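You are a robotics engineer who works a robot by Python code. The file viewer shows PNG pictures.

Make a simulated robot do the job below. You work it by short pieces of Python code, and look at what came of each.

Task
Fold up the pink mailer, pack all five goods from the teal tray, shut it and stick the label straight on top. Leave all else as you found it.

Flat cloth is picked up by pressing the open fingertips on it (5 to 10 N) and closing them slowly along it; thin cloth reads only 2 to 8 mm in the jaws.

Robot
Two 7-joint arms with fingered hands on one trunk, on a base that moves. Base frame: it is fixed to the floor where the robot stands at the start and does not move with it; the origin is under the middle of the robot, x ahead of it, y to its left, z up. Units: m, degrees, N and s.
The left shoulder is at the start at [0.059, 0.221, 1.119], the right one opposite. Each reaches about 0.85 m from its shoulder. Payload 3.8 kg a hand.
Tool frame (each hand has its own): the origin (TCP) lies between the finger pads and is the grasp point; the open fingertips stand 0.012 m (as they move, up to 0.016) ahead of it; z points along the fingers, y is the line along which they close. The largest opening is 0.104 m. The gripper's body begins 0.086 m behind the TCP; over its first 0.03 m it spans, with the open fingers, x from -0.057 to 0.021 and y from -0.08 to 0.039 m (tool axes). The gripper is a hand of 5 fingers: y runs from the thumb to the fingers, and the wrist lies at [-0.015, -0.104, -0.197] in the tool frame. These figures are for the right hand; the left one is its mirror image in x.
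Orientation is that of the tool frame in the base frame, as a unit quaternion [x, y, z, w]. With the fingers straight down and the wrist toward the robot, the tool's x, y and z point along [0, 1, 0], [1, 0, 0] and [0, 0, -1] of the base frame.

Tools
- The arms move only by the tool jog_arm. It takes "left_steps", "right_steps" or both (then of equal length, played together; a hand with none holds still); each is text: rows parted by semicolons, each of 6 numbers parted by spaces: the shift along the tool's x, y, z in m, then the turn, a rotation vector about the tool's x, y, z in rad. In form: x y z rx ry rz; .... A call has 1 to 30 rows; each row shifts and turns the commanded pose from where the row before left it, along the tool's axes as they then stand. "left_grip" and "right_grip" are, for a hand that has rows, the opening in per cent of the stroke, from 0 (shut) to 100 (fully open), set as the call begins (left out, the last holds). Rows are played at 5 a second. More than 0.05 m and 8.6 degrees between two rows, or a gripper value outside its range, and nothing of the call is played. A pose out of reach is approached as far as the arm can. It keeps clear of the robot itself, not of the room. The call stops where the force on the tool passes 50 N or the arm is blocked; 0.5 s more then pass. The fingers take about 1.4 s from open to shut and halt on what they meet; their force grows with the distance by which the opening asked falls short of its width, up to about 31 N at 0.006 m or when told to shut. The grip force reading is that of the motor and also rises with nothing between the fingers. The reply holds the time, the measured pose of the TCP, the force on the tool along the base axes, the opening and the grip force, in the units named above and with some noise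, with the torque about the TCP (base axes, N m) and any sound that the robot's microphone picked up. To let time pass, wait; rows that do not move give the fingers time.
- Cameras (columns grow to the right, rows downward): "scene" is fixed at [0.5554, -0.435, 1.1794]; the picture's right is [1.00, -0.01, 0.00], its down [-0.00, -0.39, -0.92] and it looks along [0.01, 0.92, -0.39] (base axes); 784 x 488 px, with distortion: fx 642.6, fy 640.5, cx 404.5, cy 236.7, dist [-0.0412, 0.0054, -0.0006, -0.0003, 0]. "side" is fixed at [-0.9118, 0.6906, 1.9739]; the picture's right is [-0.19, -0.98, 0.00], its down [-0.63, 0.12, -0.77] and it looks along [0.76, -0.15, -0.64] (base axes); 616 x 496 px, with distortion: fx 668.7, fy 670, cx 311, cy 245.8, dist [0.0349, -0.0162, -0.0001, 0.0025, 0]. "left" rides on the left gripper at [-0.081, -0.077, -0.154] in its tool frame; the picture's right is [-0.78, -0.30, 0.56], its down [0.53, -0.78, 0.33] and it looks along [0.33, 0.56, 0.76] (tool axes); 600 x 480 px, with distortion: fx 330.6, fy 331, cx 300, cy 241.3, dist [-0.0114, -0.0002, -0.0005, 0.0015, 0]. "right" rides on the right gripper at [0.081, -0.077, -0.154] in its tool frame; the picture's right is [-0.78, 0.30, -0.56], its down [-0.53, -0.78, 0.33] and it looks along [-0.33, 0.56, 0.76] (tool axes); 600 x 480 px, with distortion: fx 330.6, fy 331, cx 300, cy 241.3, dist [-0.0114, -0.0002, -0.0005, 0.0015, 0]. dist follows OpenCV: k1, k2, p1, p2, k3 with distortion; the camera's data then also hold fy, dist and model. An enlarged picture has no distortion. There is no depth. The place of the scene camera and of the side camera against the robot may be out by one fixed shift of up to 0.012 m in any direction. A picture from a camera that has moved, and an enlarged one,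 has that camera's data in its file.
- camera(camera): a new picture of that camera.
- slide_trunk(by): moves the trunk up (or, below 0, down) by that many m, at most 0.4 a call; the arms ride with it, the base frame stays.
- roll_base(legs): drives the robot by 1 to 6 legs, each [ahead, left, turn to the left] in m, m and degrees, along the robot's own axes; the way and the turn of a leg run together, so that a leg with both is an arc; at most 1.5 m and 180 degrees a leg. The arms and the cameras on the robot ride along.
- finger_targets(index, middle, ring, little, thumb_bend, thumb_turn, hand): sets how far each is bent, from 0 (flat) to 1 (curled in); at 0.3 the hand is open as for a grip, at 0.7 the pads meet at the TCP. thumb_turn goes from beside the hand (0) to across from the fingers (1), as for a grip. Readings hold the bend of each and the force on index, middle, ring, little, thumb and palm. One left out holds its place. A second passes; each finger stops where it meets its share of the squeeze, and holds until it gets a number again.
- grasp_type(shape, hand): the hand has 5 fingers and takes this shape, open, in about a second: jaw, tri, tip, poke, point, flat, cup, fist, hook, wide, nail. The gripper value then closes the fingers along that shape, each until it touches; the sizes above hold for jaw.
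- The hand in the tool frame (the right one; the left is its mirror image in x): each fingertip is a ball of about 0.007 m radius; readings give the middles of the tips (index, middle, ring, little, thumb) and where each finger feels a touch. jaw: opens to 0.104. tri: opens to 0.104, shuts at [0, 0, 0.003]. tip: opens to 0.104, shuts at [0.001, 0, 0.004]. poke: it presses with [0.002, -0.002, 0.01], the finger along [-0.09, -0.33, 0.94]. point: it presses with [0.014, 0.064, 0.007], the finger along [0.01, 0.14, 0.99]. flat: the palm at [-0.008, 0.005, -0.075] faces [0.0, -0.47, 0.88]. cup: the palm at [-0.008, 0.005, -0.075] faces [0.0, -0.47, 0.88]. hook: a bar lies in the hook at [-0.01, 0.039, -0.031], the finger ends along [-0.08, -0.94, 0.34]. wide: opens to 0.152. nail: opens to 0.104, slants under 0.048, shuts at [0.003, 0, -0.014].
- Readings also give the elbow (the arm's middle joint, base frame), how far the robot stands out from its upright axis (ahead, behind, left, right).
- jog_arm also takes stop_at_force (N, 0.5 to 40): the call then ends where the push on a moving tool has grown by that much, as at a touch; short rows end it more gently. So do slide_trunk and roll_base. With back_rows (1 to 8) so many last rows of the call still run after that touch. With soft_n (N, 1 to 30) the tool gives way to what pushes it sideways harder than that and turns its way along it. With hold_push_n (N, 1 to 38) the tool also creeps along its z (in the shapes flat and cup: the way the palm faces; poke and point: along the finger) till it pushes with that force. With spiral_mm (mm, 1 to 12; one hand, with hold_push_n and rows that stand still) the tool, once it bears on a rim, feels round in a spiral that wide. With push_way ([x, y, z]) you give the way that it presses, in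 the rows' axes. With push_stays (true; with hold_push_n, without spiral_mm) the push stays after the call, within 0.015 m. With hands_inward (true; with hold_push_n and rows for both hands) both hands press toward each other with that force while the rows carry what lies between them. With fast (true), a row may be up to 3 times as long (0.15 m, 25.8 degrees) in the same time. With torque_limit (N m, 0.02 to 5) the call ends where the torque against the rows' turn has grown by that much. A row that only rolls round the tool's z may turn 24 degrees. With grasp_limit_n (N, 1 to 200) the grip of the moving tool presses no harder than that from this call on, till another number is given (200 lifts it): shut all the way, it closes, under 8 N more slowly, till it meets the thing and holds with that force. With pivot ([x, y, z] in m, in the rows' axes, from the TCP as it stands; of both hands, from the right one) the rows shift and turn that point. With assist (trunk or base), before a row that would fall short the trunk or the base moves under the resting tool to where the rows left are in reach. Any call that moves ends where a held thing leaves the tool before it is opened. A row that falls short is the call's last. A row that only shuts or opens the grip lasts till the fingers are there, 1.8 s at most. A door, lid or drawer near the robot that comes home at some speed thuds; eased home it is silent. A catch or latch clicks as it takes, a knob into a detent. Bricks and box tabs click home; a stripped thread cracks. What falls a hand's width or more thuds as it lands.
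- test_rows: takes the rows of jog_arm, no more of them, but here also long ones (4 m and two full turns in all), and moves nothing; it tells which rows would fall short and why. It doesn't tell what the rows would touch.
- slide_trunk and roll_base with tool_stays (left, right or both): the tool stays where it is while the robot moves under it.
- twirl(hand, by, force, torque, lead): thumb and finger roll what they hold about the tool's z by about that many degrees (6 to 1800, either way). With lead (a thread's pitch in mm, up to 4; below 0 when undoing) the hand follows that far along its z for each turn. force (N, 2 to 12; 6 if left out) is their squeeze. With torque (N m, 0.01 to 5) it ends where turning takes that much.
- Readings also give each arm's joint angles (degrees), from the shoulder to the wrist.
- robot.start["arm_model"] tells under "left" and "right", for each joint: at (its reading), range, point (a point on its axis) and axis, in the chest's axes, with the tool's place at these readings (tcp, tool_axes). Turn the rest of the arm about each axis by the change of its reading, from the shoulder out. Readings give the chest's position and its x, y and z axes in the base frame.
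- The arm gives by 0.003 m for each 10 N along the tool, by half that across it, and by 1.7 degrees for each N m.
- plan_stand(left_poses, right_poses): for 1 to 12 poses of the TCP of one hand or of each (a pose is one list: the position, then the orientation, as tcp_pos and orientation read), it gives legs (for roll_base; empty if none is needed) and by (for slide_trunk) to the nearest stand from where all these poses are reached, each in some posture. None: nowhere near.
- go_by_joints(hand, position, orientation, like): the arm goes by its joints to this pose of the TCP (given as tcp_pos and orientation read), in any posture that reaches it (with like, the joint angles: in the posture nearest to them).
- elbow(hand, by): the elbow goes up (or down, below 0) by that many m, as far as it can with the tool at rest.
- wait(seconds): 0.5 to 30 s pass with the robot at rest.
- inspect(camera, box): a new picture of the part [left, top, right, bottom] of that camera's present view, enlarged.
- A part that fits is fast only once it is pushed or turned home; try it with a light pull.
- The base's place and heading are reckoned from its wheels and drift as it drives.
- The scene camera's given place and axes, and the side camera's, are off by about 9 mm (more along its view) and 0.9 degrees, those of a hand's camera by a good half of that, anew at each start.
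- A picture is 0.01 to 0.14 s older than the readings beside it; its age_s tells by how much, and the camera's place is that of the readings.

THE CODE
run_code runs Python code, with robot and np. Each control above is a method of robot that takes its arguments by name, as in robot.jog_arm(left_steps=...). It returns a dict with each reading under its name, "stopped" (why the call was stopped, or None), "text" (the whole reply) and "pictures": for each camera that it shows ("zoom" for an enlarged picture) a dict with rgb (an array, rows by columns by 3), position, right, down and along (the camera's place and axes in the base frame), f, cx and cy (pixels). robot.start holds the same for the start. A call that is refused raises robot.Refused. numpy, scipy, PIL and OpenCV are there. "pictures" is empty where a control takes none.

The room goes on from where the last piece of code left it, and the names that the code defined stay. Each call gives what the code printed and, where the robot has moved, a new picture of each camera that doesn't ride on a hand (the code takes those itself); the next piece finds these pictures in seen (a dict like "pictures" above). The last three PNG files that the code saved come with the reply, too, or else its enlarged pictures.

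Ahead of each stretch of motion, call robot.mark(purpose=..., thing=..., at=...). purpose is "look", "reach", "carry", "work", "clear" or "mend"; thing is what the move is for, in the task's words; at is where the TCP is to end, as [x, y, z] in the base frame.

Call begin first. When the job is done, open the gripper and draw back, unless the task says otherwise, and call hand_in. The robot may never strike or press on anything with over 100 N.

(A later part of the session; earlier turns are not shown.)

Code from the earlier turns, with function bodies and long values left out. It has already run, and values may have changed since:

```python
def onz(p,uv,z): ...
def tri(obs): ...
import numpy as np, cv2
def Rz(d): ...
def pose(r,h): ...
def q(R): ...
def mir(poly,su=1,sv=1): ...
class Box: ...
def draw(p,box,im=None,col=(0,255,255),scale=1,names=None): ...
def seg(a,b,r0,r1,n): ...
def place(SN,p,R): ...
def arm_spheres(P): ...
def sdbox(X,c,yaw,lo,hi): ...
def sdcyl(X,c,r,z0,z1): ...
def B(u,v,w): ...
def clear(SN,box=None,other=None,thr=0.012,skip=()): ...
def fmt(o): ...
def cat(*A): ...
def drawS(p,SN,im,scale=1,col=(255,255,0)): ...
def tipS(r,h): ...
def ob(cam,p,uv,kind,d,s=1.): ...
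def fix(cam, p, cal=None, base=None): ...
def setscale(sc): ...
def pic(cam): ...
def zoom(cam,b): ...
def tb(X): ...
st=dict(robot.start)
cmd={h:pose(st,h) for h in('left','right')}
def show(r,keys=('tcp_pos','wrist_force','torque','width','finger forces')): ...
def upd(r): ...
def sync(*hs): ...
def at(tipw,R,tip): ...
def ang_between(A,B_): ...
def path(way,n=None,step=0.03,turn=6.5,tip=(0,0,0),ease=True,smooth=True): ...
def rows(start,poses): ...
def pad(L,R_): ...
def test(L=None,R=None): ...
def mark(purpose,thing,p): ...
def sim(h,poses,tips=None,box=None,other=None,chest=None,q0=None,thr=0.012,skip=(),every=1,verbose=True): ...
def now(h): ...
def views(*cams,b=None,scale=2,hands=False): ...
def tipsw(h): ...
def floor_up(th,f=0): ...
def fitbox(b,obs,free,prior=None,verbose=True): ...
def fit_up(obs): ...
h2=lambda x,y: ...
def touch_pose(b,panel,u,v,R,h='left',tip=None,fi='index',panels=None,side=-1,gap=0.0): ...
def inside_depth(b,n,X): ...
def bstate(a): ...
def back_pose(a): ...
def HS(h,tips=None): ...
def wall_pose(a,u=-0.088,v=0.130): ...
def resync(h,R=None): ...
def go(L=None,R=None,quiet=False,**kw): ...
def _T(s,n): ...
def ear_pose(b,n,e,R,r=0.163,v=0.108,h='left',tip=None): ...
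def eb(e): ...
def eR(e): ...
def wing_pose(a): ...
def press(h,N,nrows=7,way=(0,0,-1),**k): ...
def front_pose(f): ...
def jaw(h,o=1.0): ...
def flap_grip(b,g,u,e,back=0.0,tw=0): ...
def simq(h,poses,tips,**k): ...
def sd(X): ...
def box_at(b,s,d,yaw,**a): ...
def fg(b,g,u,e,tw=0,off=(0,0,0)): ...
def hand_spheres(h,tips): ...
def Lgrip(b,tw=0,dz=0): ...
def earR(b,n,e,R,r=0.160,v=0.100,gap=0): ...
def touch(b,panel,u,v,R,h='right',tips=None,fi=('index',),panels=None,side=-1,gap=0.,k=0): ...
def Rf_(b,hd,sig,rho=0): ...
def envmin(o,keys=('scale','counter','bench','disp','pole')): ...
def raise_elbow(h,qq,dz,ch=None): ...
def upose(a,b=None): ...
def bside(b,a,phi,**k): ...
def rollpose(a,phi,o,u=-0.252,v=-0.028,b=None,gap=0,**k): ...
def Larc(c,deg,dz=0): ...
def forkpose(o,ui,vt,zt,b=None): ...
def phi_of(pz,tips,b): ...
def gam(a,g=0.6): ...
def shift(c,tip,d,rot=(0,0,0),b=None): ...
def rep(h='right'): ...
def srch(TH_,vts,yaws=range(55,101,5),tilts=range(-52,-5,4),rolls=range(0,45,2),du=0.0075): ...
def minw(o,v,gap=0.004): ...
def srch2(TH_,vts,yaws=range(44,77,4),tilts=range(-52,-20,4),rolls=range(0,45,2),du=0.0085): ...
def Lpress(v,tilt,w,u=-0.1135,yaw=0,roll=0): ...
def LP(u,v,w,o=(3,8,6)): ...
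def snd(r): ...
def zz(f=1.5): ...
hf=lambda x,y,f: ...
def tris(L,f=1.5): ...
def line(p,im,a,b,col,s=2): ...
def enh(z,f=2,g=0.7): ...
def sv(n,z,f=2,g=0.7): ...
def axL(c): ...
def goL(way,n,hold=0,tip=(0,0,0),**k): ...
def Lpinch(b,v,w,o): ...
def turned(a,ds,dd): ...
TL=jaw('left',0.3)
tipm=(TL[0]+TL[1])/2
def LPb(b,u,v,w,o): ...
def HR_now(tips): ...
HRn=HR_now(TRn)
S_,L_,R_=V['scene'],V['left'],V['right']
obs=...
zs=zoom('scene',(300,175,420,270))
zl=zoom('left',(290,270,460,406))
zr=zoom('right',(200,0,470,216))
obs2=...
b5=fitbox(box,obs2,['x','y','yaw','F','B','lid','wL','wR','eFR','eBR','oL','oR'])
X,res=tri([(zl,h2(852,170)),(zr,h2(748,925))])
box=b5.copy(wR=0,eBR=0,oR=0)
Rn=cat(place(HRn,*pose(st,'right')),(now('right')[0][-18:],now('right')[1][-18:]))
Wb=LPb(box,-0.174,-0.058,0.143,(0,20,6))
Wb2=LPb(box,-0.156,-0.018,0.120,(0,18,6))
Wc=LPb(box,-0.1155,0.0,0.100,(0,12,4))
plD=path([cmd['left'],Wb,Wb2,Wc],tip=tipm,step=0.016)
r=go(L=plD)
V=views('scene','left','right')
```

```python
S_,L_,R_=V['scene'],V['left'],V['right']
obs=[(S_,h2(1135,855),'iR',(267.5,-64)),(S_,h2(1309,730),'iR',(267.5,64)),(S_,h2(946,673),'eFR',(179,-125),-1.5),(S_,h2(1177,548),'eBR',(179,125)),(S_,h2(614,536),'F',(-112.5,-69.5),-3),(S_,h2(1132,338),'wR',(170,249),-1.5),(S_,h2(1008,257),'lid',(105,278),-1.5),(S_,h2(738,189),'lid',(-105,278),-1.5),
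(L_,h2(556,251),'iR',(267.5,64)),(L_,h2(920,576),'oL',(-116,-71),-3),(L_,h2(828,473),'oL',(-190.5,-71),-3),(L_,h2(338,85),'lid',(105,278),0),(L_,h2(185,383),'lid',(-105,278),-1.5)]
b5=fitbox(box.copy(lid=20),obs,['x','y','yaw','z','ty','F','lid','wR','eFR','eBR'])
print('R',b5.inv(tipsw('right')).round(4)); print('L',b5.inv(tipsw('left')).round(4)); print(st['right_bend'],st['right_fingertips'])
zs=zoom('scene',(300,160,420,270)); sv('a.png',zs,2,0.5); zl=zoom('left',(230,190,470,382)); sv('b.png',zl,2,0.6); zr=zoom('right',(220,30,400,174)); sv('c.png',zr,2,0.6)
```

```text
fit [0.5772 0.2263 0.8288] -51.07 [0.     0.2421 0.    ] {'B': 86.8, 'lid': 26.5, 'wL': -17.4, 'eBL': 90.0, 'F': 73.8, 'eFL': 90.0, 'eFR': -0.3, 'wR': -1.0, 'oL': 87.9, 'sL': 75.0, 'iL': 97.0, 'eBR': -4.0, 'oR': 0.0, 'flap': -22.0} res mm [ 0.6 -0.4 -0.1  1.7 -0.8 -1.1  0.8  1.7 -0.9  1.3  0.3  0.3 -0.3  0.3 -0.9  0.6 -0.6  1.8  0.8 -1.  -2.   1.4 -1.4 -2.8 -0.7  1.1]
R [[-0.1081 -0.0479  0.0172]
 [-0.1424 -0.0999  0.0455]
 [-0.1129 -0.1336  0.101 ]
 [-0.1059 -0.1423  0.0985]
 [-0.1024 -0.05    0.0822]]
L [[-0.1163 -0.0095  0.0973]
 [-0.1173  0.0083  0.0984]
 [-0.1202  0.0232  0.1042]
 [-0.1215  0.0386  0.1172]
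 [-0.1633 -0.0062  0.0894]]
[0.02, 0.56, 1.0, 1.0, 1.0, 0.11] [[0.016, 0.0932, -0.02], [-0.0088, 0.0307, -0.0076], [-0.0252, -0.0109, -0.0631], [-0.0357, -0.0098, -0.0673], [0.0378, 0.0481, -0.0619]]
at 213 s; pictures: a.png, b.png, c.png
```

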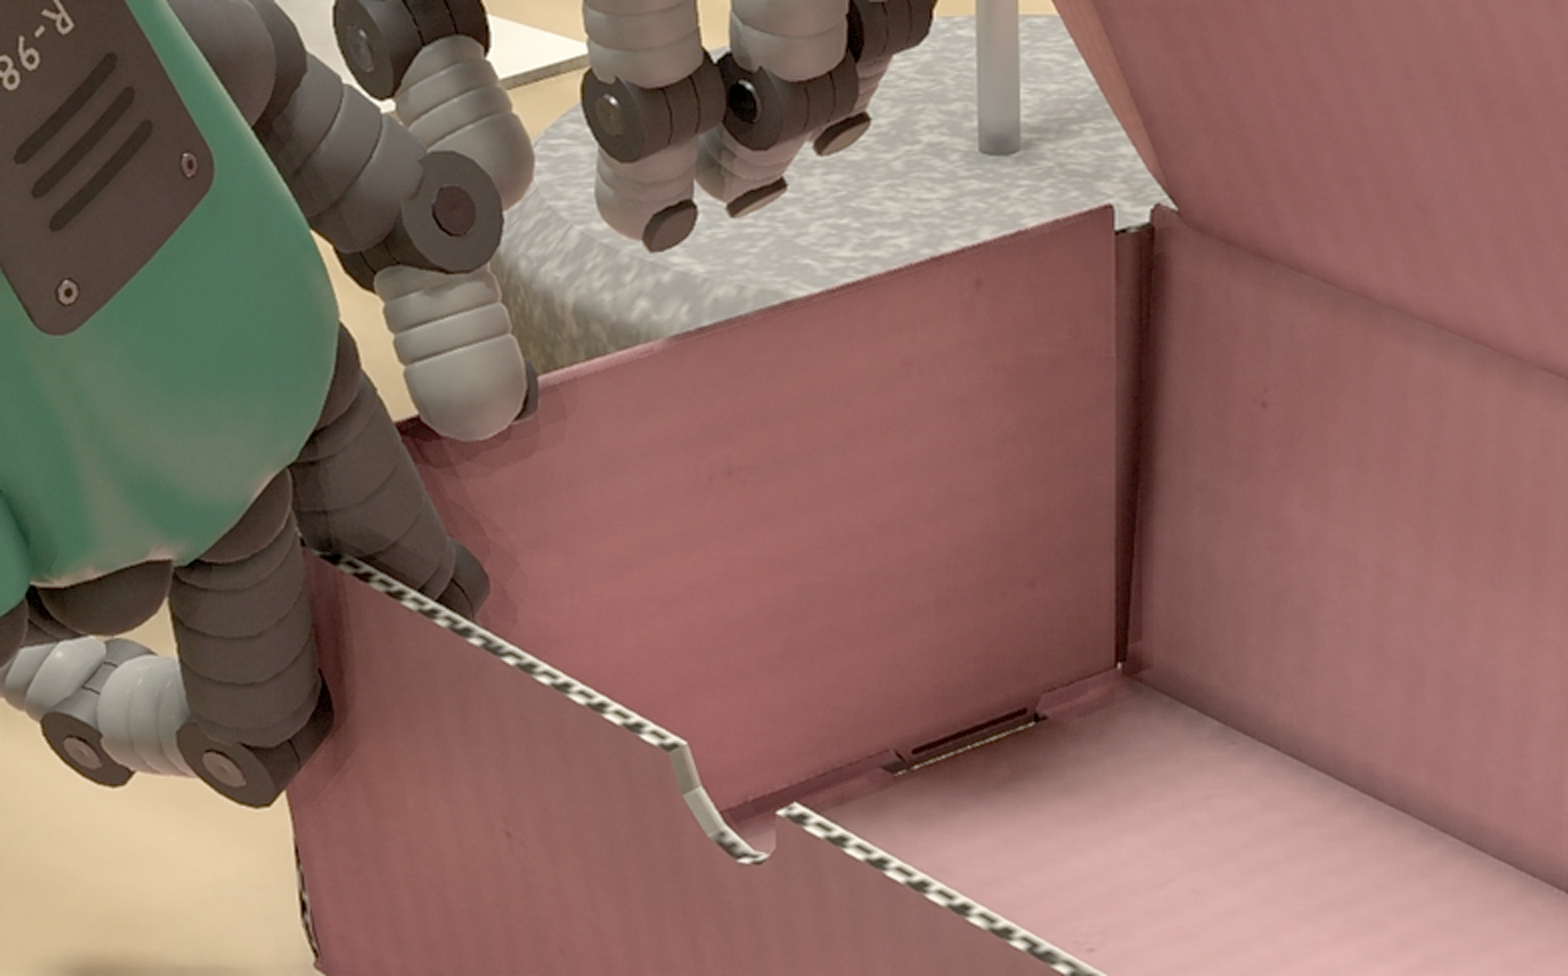

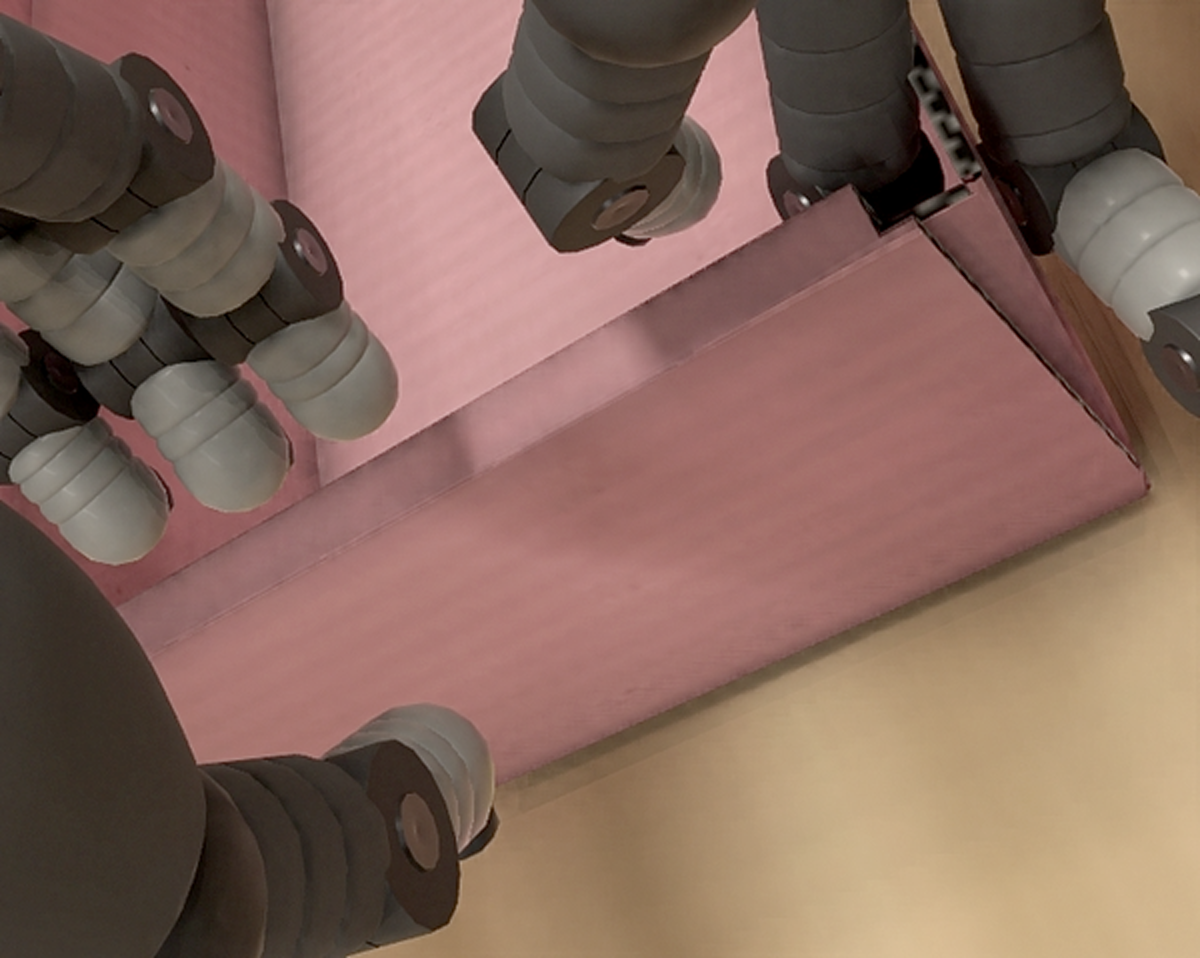

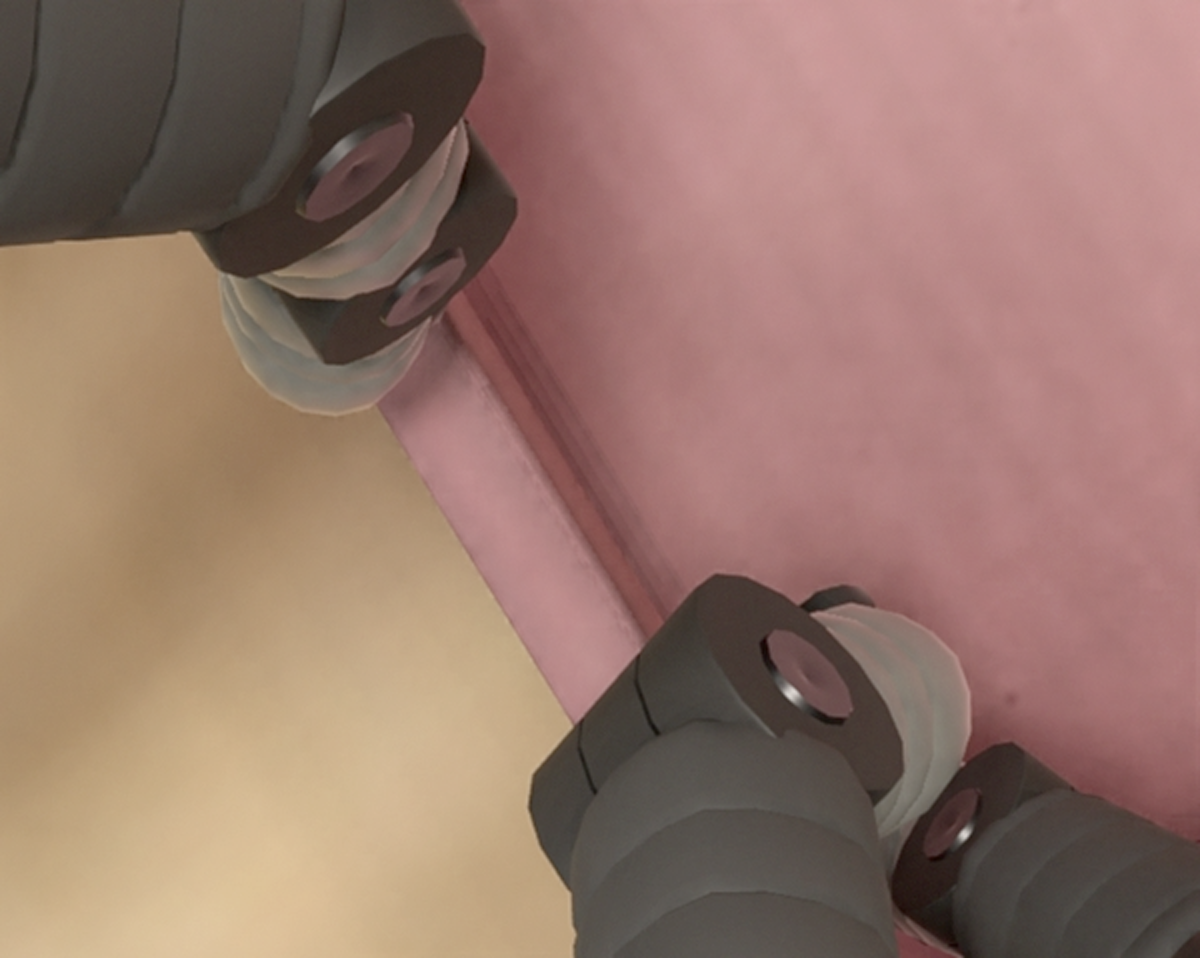

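```python
box=b5.copy(F=78); box.tilt=np.zeros(3); box.c[2]=0.8243
cl=LPb(box,-0.1135,0.012,0.0925,(0,10,2))
_=simq('left',[cl],TL,box=box.copy(lid=15),other=now('right'),thr=0.012)
mark('work','pink mailer: press the top of the left wall down',cl[0]-[0,0,0.008])
r=go(L=path([cmd['left'],cl],n=3,tip=tipm),quiet=True); print(r['stopped'])
r=press('left',12,7,push_stays=True,quiet=True); print(r['stopped']); snd(r); rep(); print(st['left_finger forces'],box.inv(tipsw('left')).round(4),st['left_touch'])
zs=zoom('scene',(300,160,420,270)); sv('a.png',zs,2,0.5); zl=zoom('left',(230,190,470,382)); sv('b.png',zl,2,0.6)
```

```text
0  palm/wL:-5 little/wL:-2 little/lid:1 index/sL:5 middle/sL:5 index/iL:7 middle/iL:7 ring/sL:10 ring/wL:11 index/oL:11 middle/oL:11 ring/lid:12 ('q', [91.0, 89.0, -84.0, 104.0, 121.0, -50.0, -49.0], 'elb', [-0.52, -0.19, 0.29])
None
None
right tip [-0.106  -0.0493  0.021 ] F box [ 1.1  2.1 -1.1] ff [10.7, 5.1, 0.0, 0.1, 0.0, 0.0] touch [0.0062, 0.049, -0.0591] Ltq [-0.3, -0.12, -0.08] LF [-2.7 -1.4 12.3] snd []
[12.6, 0.0, 0.1, 0.7, 0.1, 0.0] [[-0.1146  0.0027  0.0829]
 [-0.1125  0.0204  0.0842]
 [-0.1141  0.0357  0.0894]
 [-0.1141  0.0507  0.1015]
 [-0.1595  0.0092  0.0762]] [[-0.0099, 0.0215, 0.0124], None, None, [0.0556, 0.0357, -0.0489], None]
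at 216 s; pictures: scene, side, a.png, b.png
```

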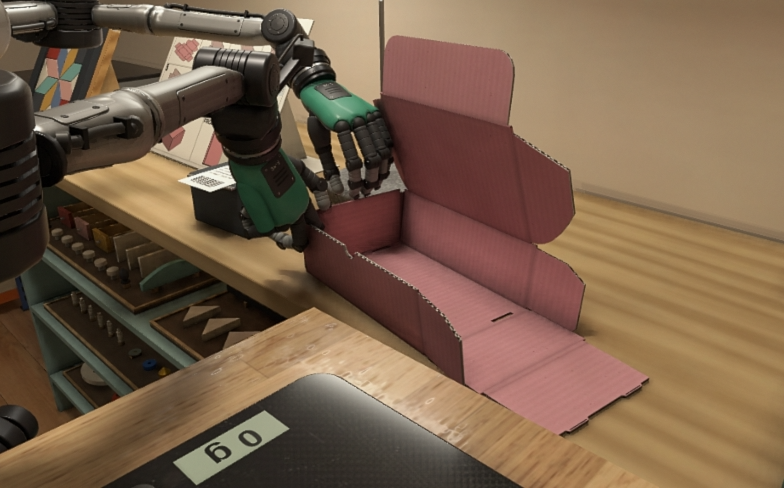

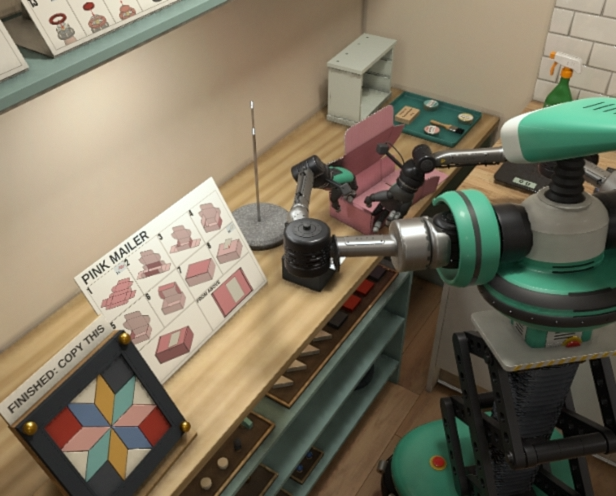

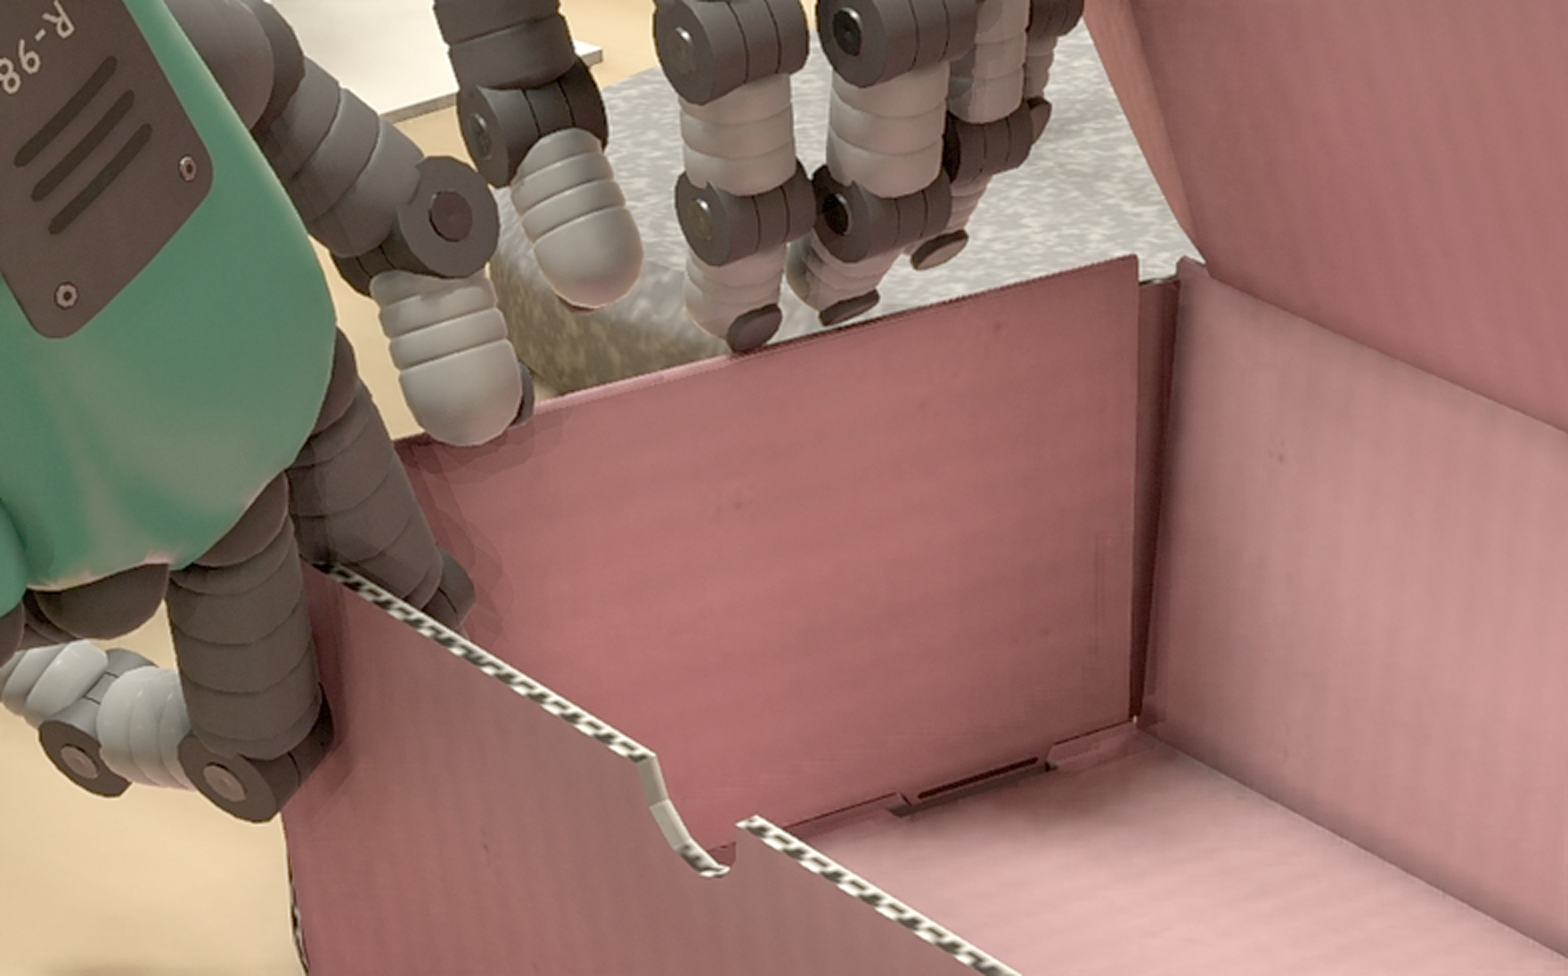

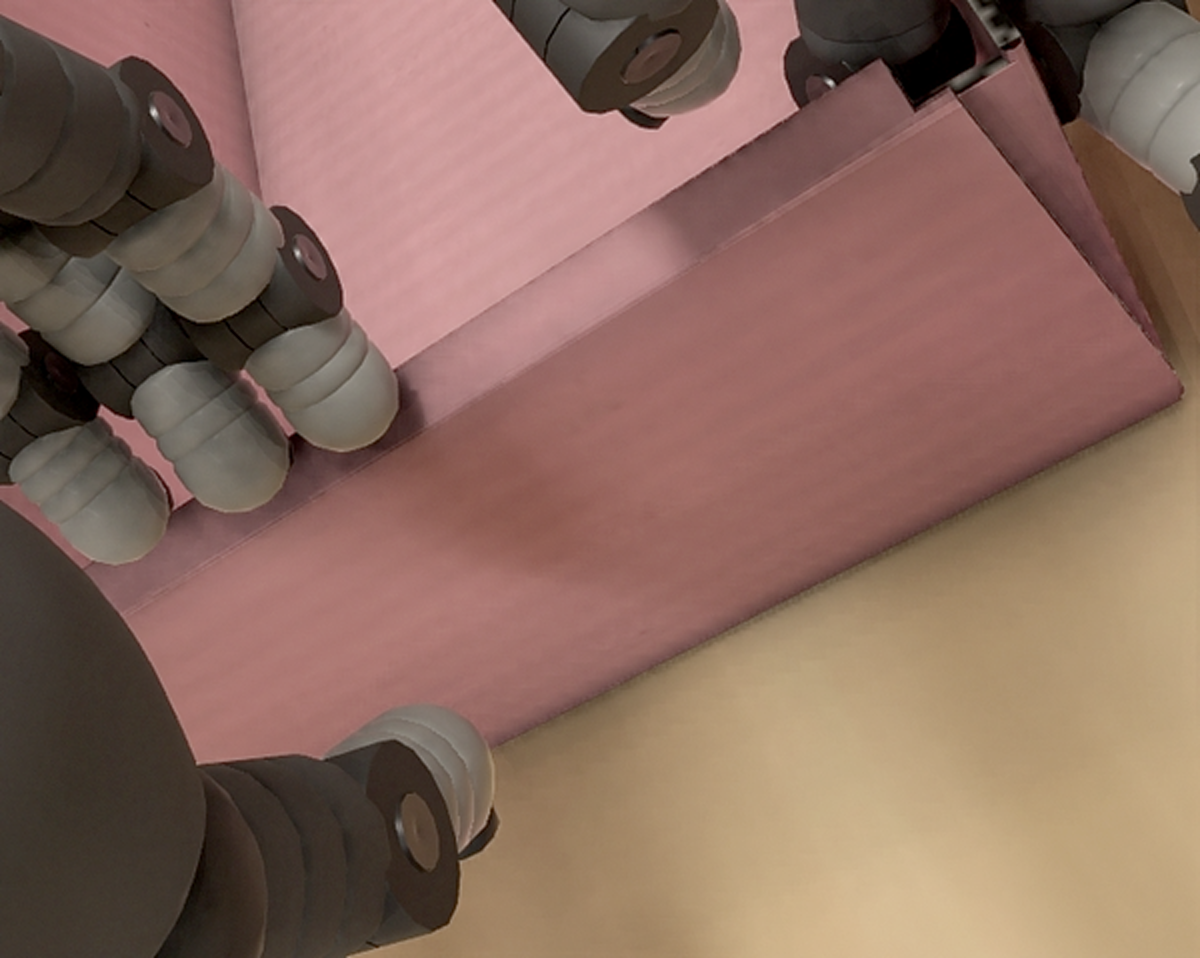

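```python
box.yaw-=2.5; box.c=pvv=None or box.c
pv=b5.P(-0.115,-0.071,0); pv[2]=0.8243; box.c=pv-Rz(box.yaw)@np.array([-0.115,-0.071,0])
sync('right'); c0=cmd['right']; hinge=box.P(-0.11,-0.071,0); tipH=c0[1].T@(hinge-c0[0])
c1=shift(c0,tipH,(0.001,0.004,0.0),(-8,0,0))
TRn=st['right_fingertips']; print(box.inv(c1[0]+np.array(TRn)@c1[1].T).round(3))
_=simq('right',[c1],TRn,other=now('left'),thr=0.02,skip=('bench',))
mark('work','pink mailer: push the front wall upright',c1[0])
r=go(R=path([c0,c1],n=6,tip=tipH)+[c1]*2,quiet=True); print(r['stopped']); snd(r); rep(); print(st['right_touch'],st['left_finger forces'],box.inv(tipsw('left'))[0].round(4))
print([ (k,v) for k,v in r.items() if k not in robot.start and k!='pictures'])
zs=zoom('scene',(300,160,420,270)); sv('a.png',zs,2,0.5); zl=zoom('left',(230,170,490,378)); sv('b.png',zl,2,0.6)
```

```text
[[-0.106 -0.042  0.018]
 [-0.137 -0.092  0.054]
 [-0.109 -0.115  0.113]
 [-0.101 -0.124  0.111]
 [-0.102 -0.035  0.082]]
   0   ('q', [94.0, -13.0, -89.0, 62.0, -83.0, 70.0, -76.0], 'elb', [0.14, -0.4, 0.27])
None
right tip [-0.1003 -0.0411  0.0189] F box [ 1.9 -4.5  0.4] ff [2.7, 6.2, 0.1, 0.0, 0.0, 0.1] touch [0.0052, 0.0502, -0.0586] Ltq [-0.21, -0.1, 0.08] LF [-3.1  2.3  9.5] snd []
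[[0.0052, 0.0502, -0.0586], [-0.0018, 0.0652, -0.0408], None, None, None] [10.9, 0.1, 0.0, 0.5, 0.0, 0.1] [-0.1177  0.0047  0.0833]
[('left_mean force', [0.05, 3.59, 10.97]), ('left_still pressing with', 12), ('left_touch', [[-0.0098, 0.0241, 0.0119], None, None, [0.055, 0.0235, -0.0815], None]), ('right_mean force', [-2.53, -4.2, 0.42]), ('right_touch', [[0.0052, 0.0502, -0.0586], [-0.0018, 0.0652, -0.0408], None, None, None]), ("right joints allow a turn about the tool's z of", [20.0, -80.0])]
at 218 s; pictures: scene, side, a.png, b.png
```

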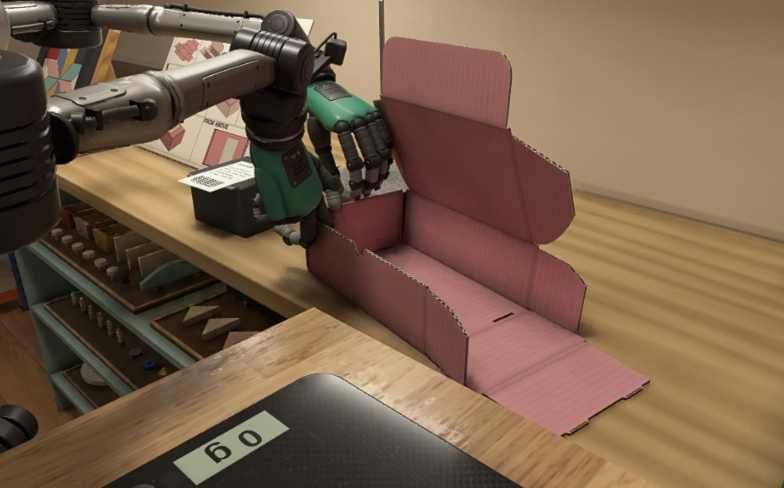

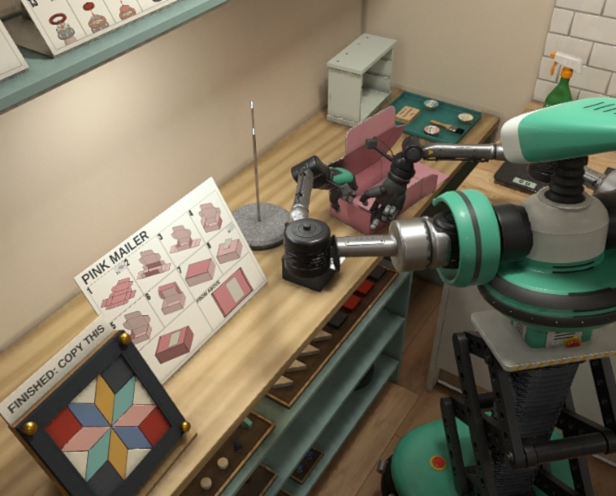

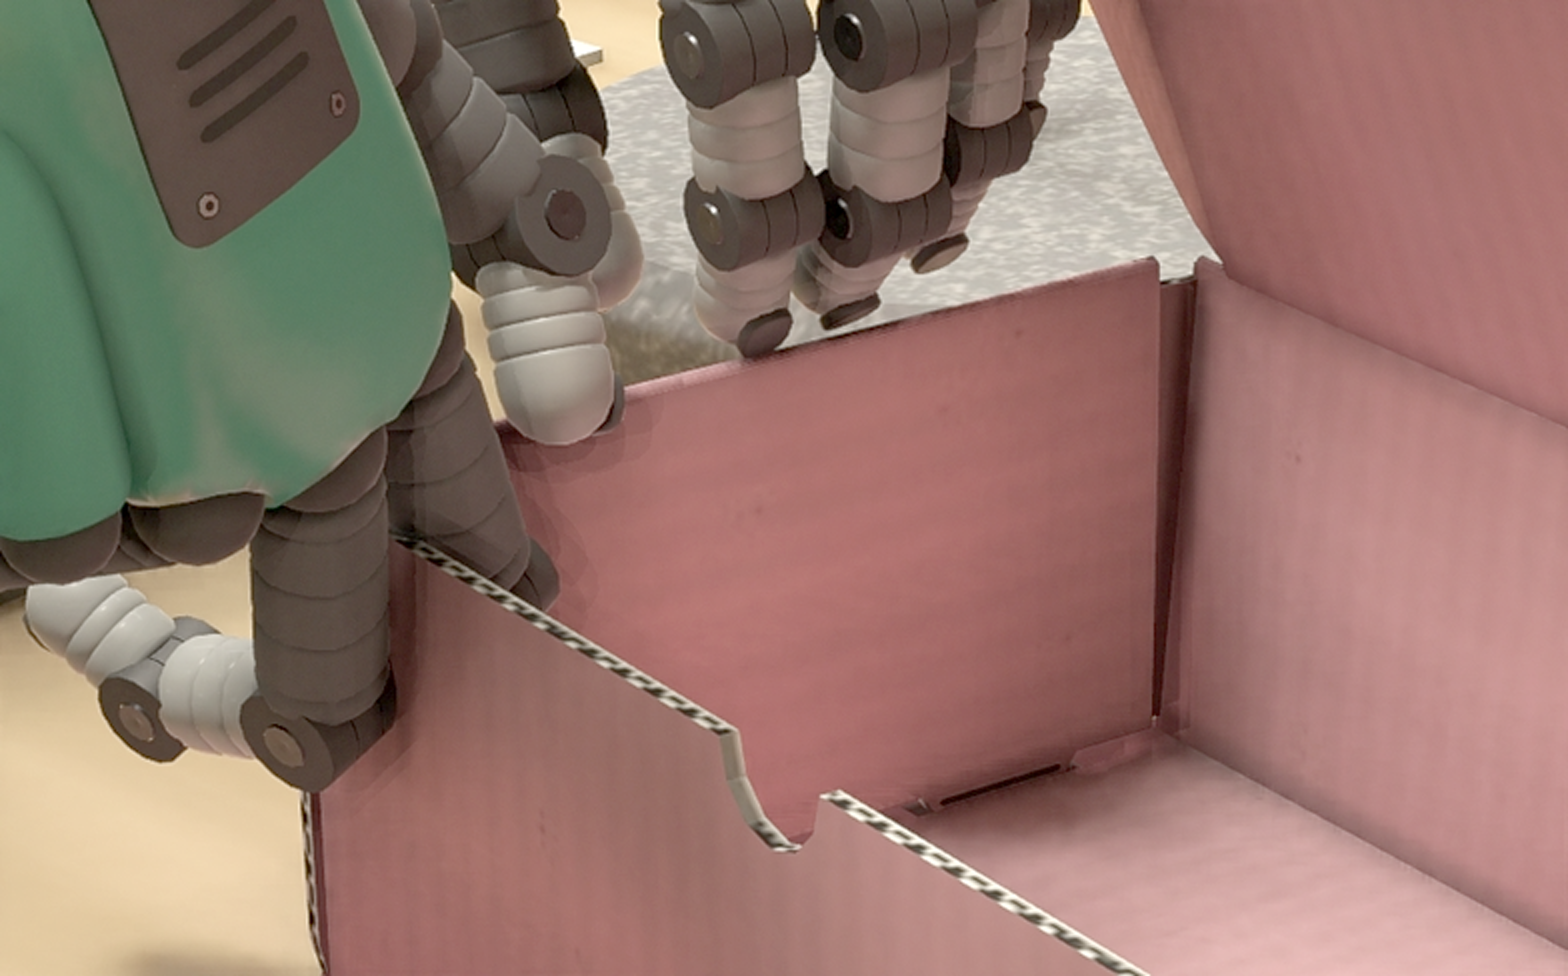

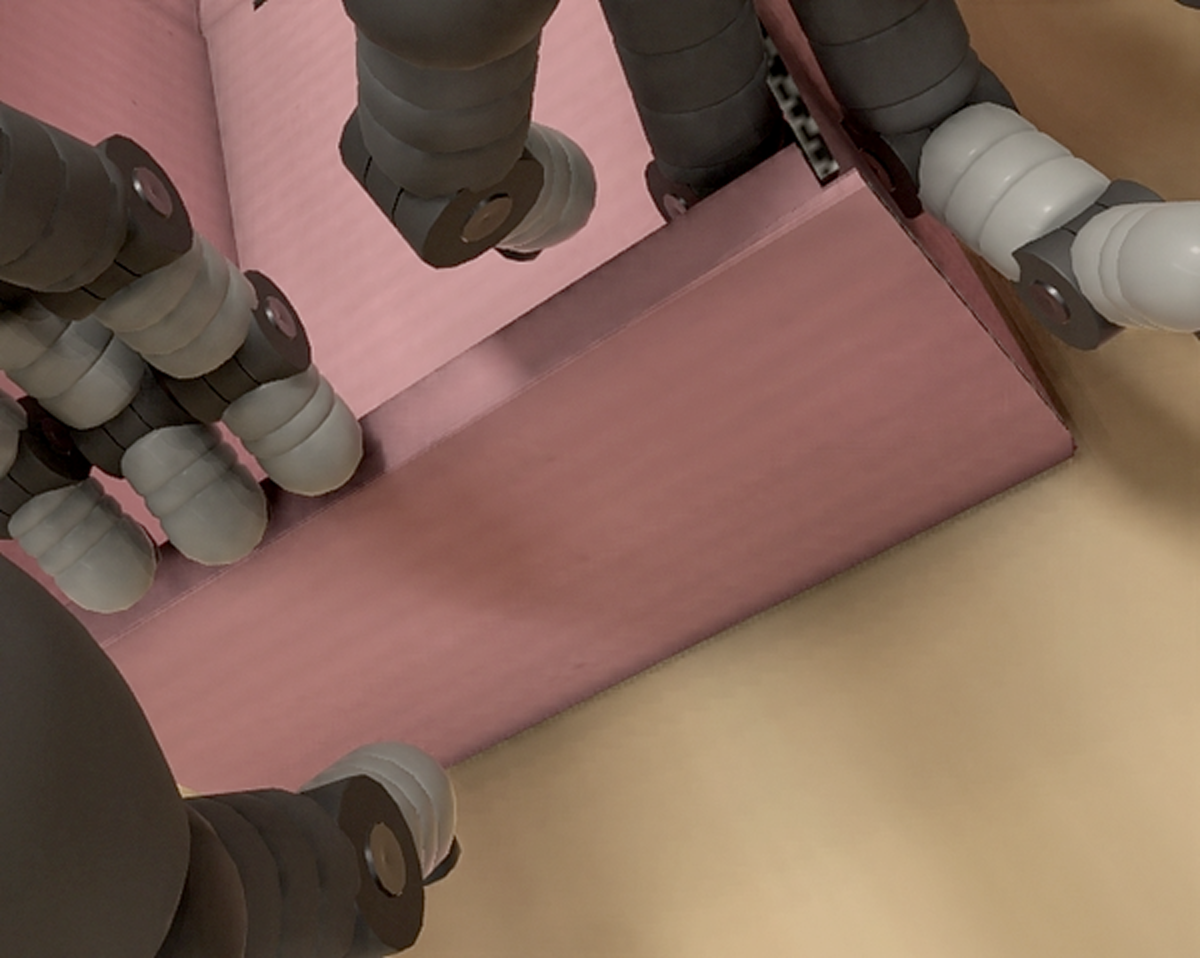

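```python
import inspect as _i
import os
print(os.listdir('.'))
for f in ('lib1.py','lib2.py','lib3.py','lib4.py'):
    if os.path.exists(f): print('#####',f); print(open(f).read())
z=zoom('scene',(300,160,420,270)); sv('z1.png',z)
V=views('scene','right',b=None)
```

```text
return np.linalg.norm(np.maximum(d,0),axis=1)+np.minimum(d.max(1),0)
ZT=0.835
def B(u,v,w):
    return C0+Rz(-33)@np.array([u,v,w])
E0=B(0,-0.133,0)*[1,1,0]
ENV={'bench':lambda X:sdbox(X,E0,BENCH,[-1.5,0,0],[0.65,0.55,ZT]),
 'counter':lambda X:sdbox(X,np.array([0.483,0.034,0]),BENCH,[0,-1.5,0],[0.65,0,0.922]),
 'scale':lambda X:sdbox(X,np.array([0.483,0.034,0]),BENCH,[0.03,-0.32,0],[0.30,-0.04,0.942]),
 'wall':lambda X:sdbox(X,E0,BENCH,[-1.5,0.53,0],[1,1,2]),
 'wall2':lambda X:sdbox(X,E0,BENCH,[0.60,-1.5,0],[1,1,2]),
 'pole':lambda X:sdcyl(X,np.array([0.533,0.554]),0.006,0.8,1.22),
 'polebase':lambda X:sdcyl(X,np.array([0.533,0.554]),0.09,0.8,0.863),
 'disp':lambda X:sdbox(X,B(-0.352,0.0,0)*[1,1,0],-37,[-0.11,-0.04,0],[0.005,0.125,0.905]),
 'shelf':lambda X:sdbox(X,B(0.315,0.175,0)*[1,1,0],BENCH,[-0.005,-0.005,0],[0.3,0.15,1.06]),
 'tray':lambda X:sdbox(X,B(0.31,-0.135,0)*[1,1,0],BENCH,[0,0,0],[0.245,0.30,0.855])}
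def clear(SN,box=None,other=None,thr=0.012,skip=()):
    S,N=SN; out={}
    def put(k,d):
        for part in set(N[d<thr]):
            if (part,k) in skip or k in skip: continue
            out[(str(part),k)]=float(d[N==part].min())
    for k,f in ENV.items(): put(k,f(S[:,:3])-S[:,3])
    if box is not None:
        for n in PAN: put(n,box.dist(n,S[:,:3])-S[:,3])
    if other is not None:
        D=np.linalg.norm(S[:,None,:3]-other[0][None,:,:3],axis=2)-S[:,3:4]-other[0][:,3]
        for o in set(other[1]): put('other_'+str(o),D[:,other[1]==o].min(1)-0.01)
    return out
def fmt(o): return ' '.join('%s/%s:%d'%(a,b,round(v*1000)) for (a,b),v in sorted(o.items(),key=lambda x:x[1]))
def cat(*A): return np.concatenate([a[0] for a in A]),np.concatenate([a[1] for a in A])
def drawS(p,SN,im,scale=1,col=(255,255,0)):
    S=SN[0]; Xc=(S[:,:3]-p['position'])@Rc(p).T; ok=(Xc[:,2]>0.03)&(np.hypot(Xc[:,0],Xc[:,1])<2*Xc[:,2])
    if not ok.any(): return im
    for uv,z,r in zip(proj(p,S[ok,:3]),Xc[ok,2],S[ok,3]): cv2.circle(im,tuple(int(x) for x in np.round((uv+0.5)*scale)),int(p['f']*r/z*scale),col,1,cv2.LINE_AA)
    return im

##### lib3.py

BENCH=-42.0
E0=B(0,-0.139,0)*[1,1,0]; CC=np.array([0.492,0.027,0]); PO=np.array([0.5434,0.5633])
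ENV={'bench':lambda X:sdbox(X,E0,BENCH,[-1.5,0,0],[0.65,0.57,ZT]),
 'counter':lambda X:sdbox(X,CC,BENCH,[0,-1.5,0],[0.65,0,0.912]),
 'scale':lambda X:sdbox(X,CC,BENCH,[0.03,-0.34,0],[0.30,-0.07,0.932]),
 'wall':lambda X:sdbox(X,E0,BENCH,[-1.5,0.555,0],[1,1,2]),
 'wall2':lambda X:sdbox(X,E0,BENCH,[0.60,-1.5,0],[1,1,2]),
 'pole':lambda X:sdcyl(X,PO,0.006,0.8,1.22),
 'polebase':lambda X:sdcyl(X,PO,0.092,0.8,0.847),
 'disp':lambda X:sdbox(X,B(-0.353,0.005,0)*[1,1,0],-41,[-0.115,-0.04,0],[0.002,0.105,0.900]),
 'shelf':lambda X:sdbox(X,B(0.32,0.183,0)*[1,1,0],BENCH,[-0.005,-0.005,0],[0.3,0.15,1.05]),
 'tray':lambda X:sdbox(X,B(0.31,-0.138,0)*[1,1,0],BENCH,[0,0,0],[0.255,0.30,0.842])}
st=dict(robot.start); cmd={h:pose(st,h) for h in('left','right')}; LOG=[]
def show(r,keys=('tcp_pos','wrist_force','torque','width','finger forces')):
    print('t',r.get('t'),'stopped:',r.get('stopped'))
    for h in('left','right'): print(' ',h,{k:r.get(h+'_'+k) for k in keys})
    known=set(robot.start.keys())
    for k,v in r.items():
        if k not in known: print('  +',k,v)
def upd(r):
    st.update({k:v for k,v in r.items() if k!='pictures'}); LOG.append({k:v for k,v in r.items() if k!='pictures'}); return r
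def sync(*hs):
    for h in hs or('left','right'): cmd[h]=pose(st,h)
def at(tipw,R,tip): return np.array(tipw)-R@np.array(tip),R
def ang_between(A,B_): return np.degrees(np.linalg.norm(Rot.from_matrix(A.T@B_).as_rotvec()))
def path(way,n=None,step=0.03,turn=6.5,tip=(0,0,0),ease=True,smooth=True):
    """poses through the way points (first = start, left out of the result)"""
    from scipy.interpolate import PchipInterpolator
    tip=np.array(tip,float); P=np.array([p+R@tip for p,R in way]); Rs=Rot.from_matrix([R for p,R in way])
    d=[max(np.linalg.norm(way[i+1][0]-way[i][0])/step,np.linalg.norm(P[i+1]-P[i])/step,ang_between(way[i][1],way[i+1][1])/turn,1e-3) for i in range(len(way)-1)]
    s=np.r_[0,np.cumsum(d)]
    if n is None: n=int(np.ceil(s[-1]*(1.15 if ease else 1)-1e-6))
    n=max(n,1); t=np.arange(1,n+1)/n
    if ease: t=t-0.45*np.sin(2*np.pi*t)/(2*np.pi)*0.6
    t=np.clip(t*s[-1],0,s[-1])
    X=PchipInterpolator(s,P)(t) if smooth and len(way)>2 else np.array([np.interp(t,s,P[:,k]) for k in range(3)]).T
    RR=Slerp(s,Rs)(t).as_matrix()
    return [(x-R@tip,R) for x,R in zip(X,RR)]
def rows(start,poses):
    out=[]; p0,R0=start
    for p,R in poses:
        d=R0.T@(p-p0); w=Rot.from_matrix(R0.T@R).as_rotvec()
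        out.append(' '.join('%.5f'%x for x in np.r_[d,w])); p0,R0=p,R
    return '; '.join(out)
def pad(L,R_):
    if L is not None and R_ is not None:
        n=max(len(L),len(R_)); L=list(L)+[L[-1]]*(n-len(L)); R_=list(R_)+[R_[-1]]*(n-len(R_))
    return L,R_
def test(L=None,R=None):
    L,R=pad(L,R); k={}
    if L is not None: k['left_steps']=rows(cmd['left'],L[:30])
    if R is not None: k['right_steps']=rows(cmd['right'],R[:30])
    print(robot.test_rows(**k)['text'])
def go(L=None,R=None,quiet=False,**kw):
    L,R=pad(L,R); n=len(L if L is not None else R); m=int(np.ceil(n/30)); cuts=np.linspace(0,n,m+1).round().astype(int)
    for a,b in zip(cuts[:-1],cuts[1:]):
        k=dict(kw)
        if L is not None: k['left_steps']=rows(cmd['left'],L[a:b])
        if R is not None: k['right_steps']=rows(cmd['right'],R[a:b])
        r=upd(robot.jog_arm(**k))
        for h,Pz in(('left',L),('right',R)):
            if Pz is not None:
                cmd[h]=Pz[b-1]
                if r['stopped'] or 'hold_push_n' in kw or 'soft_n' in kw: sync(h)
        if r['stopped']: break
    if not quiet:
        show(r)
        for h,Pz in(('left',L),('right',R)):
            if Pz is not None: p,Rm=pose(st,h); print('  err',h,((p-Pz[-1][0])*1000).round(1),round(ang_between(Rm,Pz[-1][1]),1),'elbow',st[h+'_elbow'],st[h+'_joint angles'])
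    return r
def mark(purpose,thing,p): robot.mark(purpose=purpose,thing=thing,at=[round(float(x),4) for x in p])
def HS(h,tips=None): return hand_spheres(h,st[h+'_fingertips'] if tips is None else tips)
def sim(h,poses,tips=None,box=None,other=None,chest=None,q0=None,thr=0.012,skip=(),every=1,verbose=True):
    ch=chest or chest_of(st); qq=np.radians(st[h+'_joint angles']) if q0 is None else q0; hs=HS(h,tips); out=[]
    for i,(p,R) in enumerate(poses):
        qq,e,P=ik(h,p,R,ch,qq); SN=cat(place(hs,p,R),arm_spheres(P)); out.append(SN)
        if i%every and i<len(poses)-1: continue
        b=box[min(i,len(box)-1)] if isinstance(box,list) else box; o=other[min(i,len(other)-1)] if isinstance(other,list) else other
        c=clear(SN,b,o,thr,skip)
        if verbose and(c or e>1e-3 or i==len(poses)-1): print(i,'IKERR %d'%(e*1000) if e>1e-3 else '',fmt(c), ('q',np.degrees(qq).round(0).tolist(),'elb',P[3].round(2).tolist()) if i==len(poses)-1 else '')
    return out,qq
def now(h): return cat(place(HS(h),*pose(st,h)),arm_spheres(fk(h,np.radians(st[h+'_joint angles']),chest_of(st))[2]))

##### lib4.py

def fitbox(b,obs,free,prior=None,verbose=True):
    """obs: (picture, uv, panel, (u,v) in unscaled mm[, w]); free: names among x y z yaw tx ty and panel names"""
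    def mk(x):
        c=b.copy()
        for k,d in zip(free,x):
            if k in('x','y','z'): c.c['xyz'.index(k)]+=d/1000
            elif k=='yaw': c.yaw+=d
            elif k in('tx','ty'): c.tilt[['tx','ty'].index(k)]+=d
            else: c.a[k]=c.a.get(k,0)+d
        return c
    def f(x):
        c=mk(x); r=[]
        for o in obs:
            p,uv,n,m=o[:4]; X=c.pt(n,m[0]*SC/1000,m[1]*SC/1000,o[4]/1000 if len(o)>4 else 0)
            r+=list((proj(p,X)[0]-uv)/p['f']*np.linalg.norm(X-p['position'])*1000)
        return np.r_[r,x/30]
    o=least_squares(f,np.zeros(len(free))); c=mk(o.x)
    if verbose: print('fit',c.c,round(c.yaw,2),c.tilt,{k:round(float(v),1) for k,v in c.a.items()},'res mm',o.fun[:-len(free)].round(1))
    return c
at 218 s; pictures: z1.png, v_scene.png, v_right.png
```

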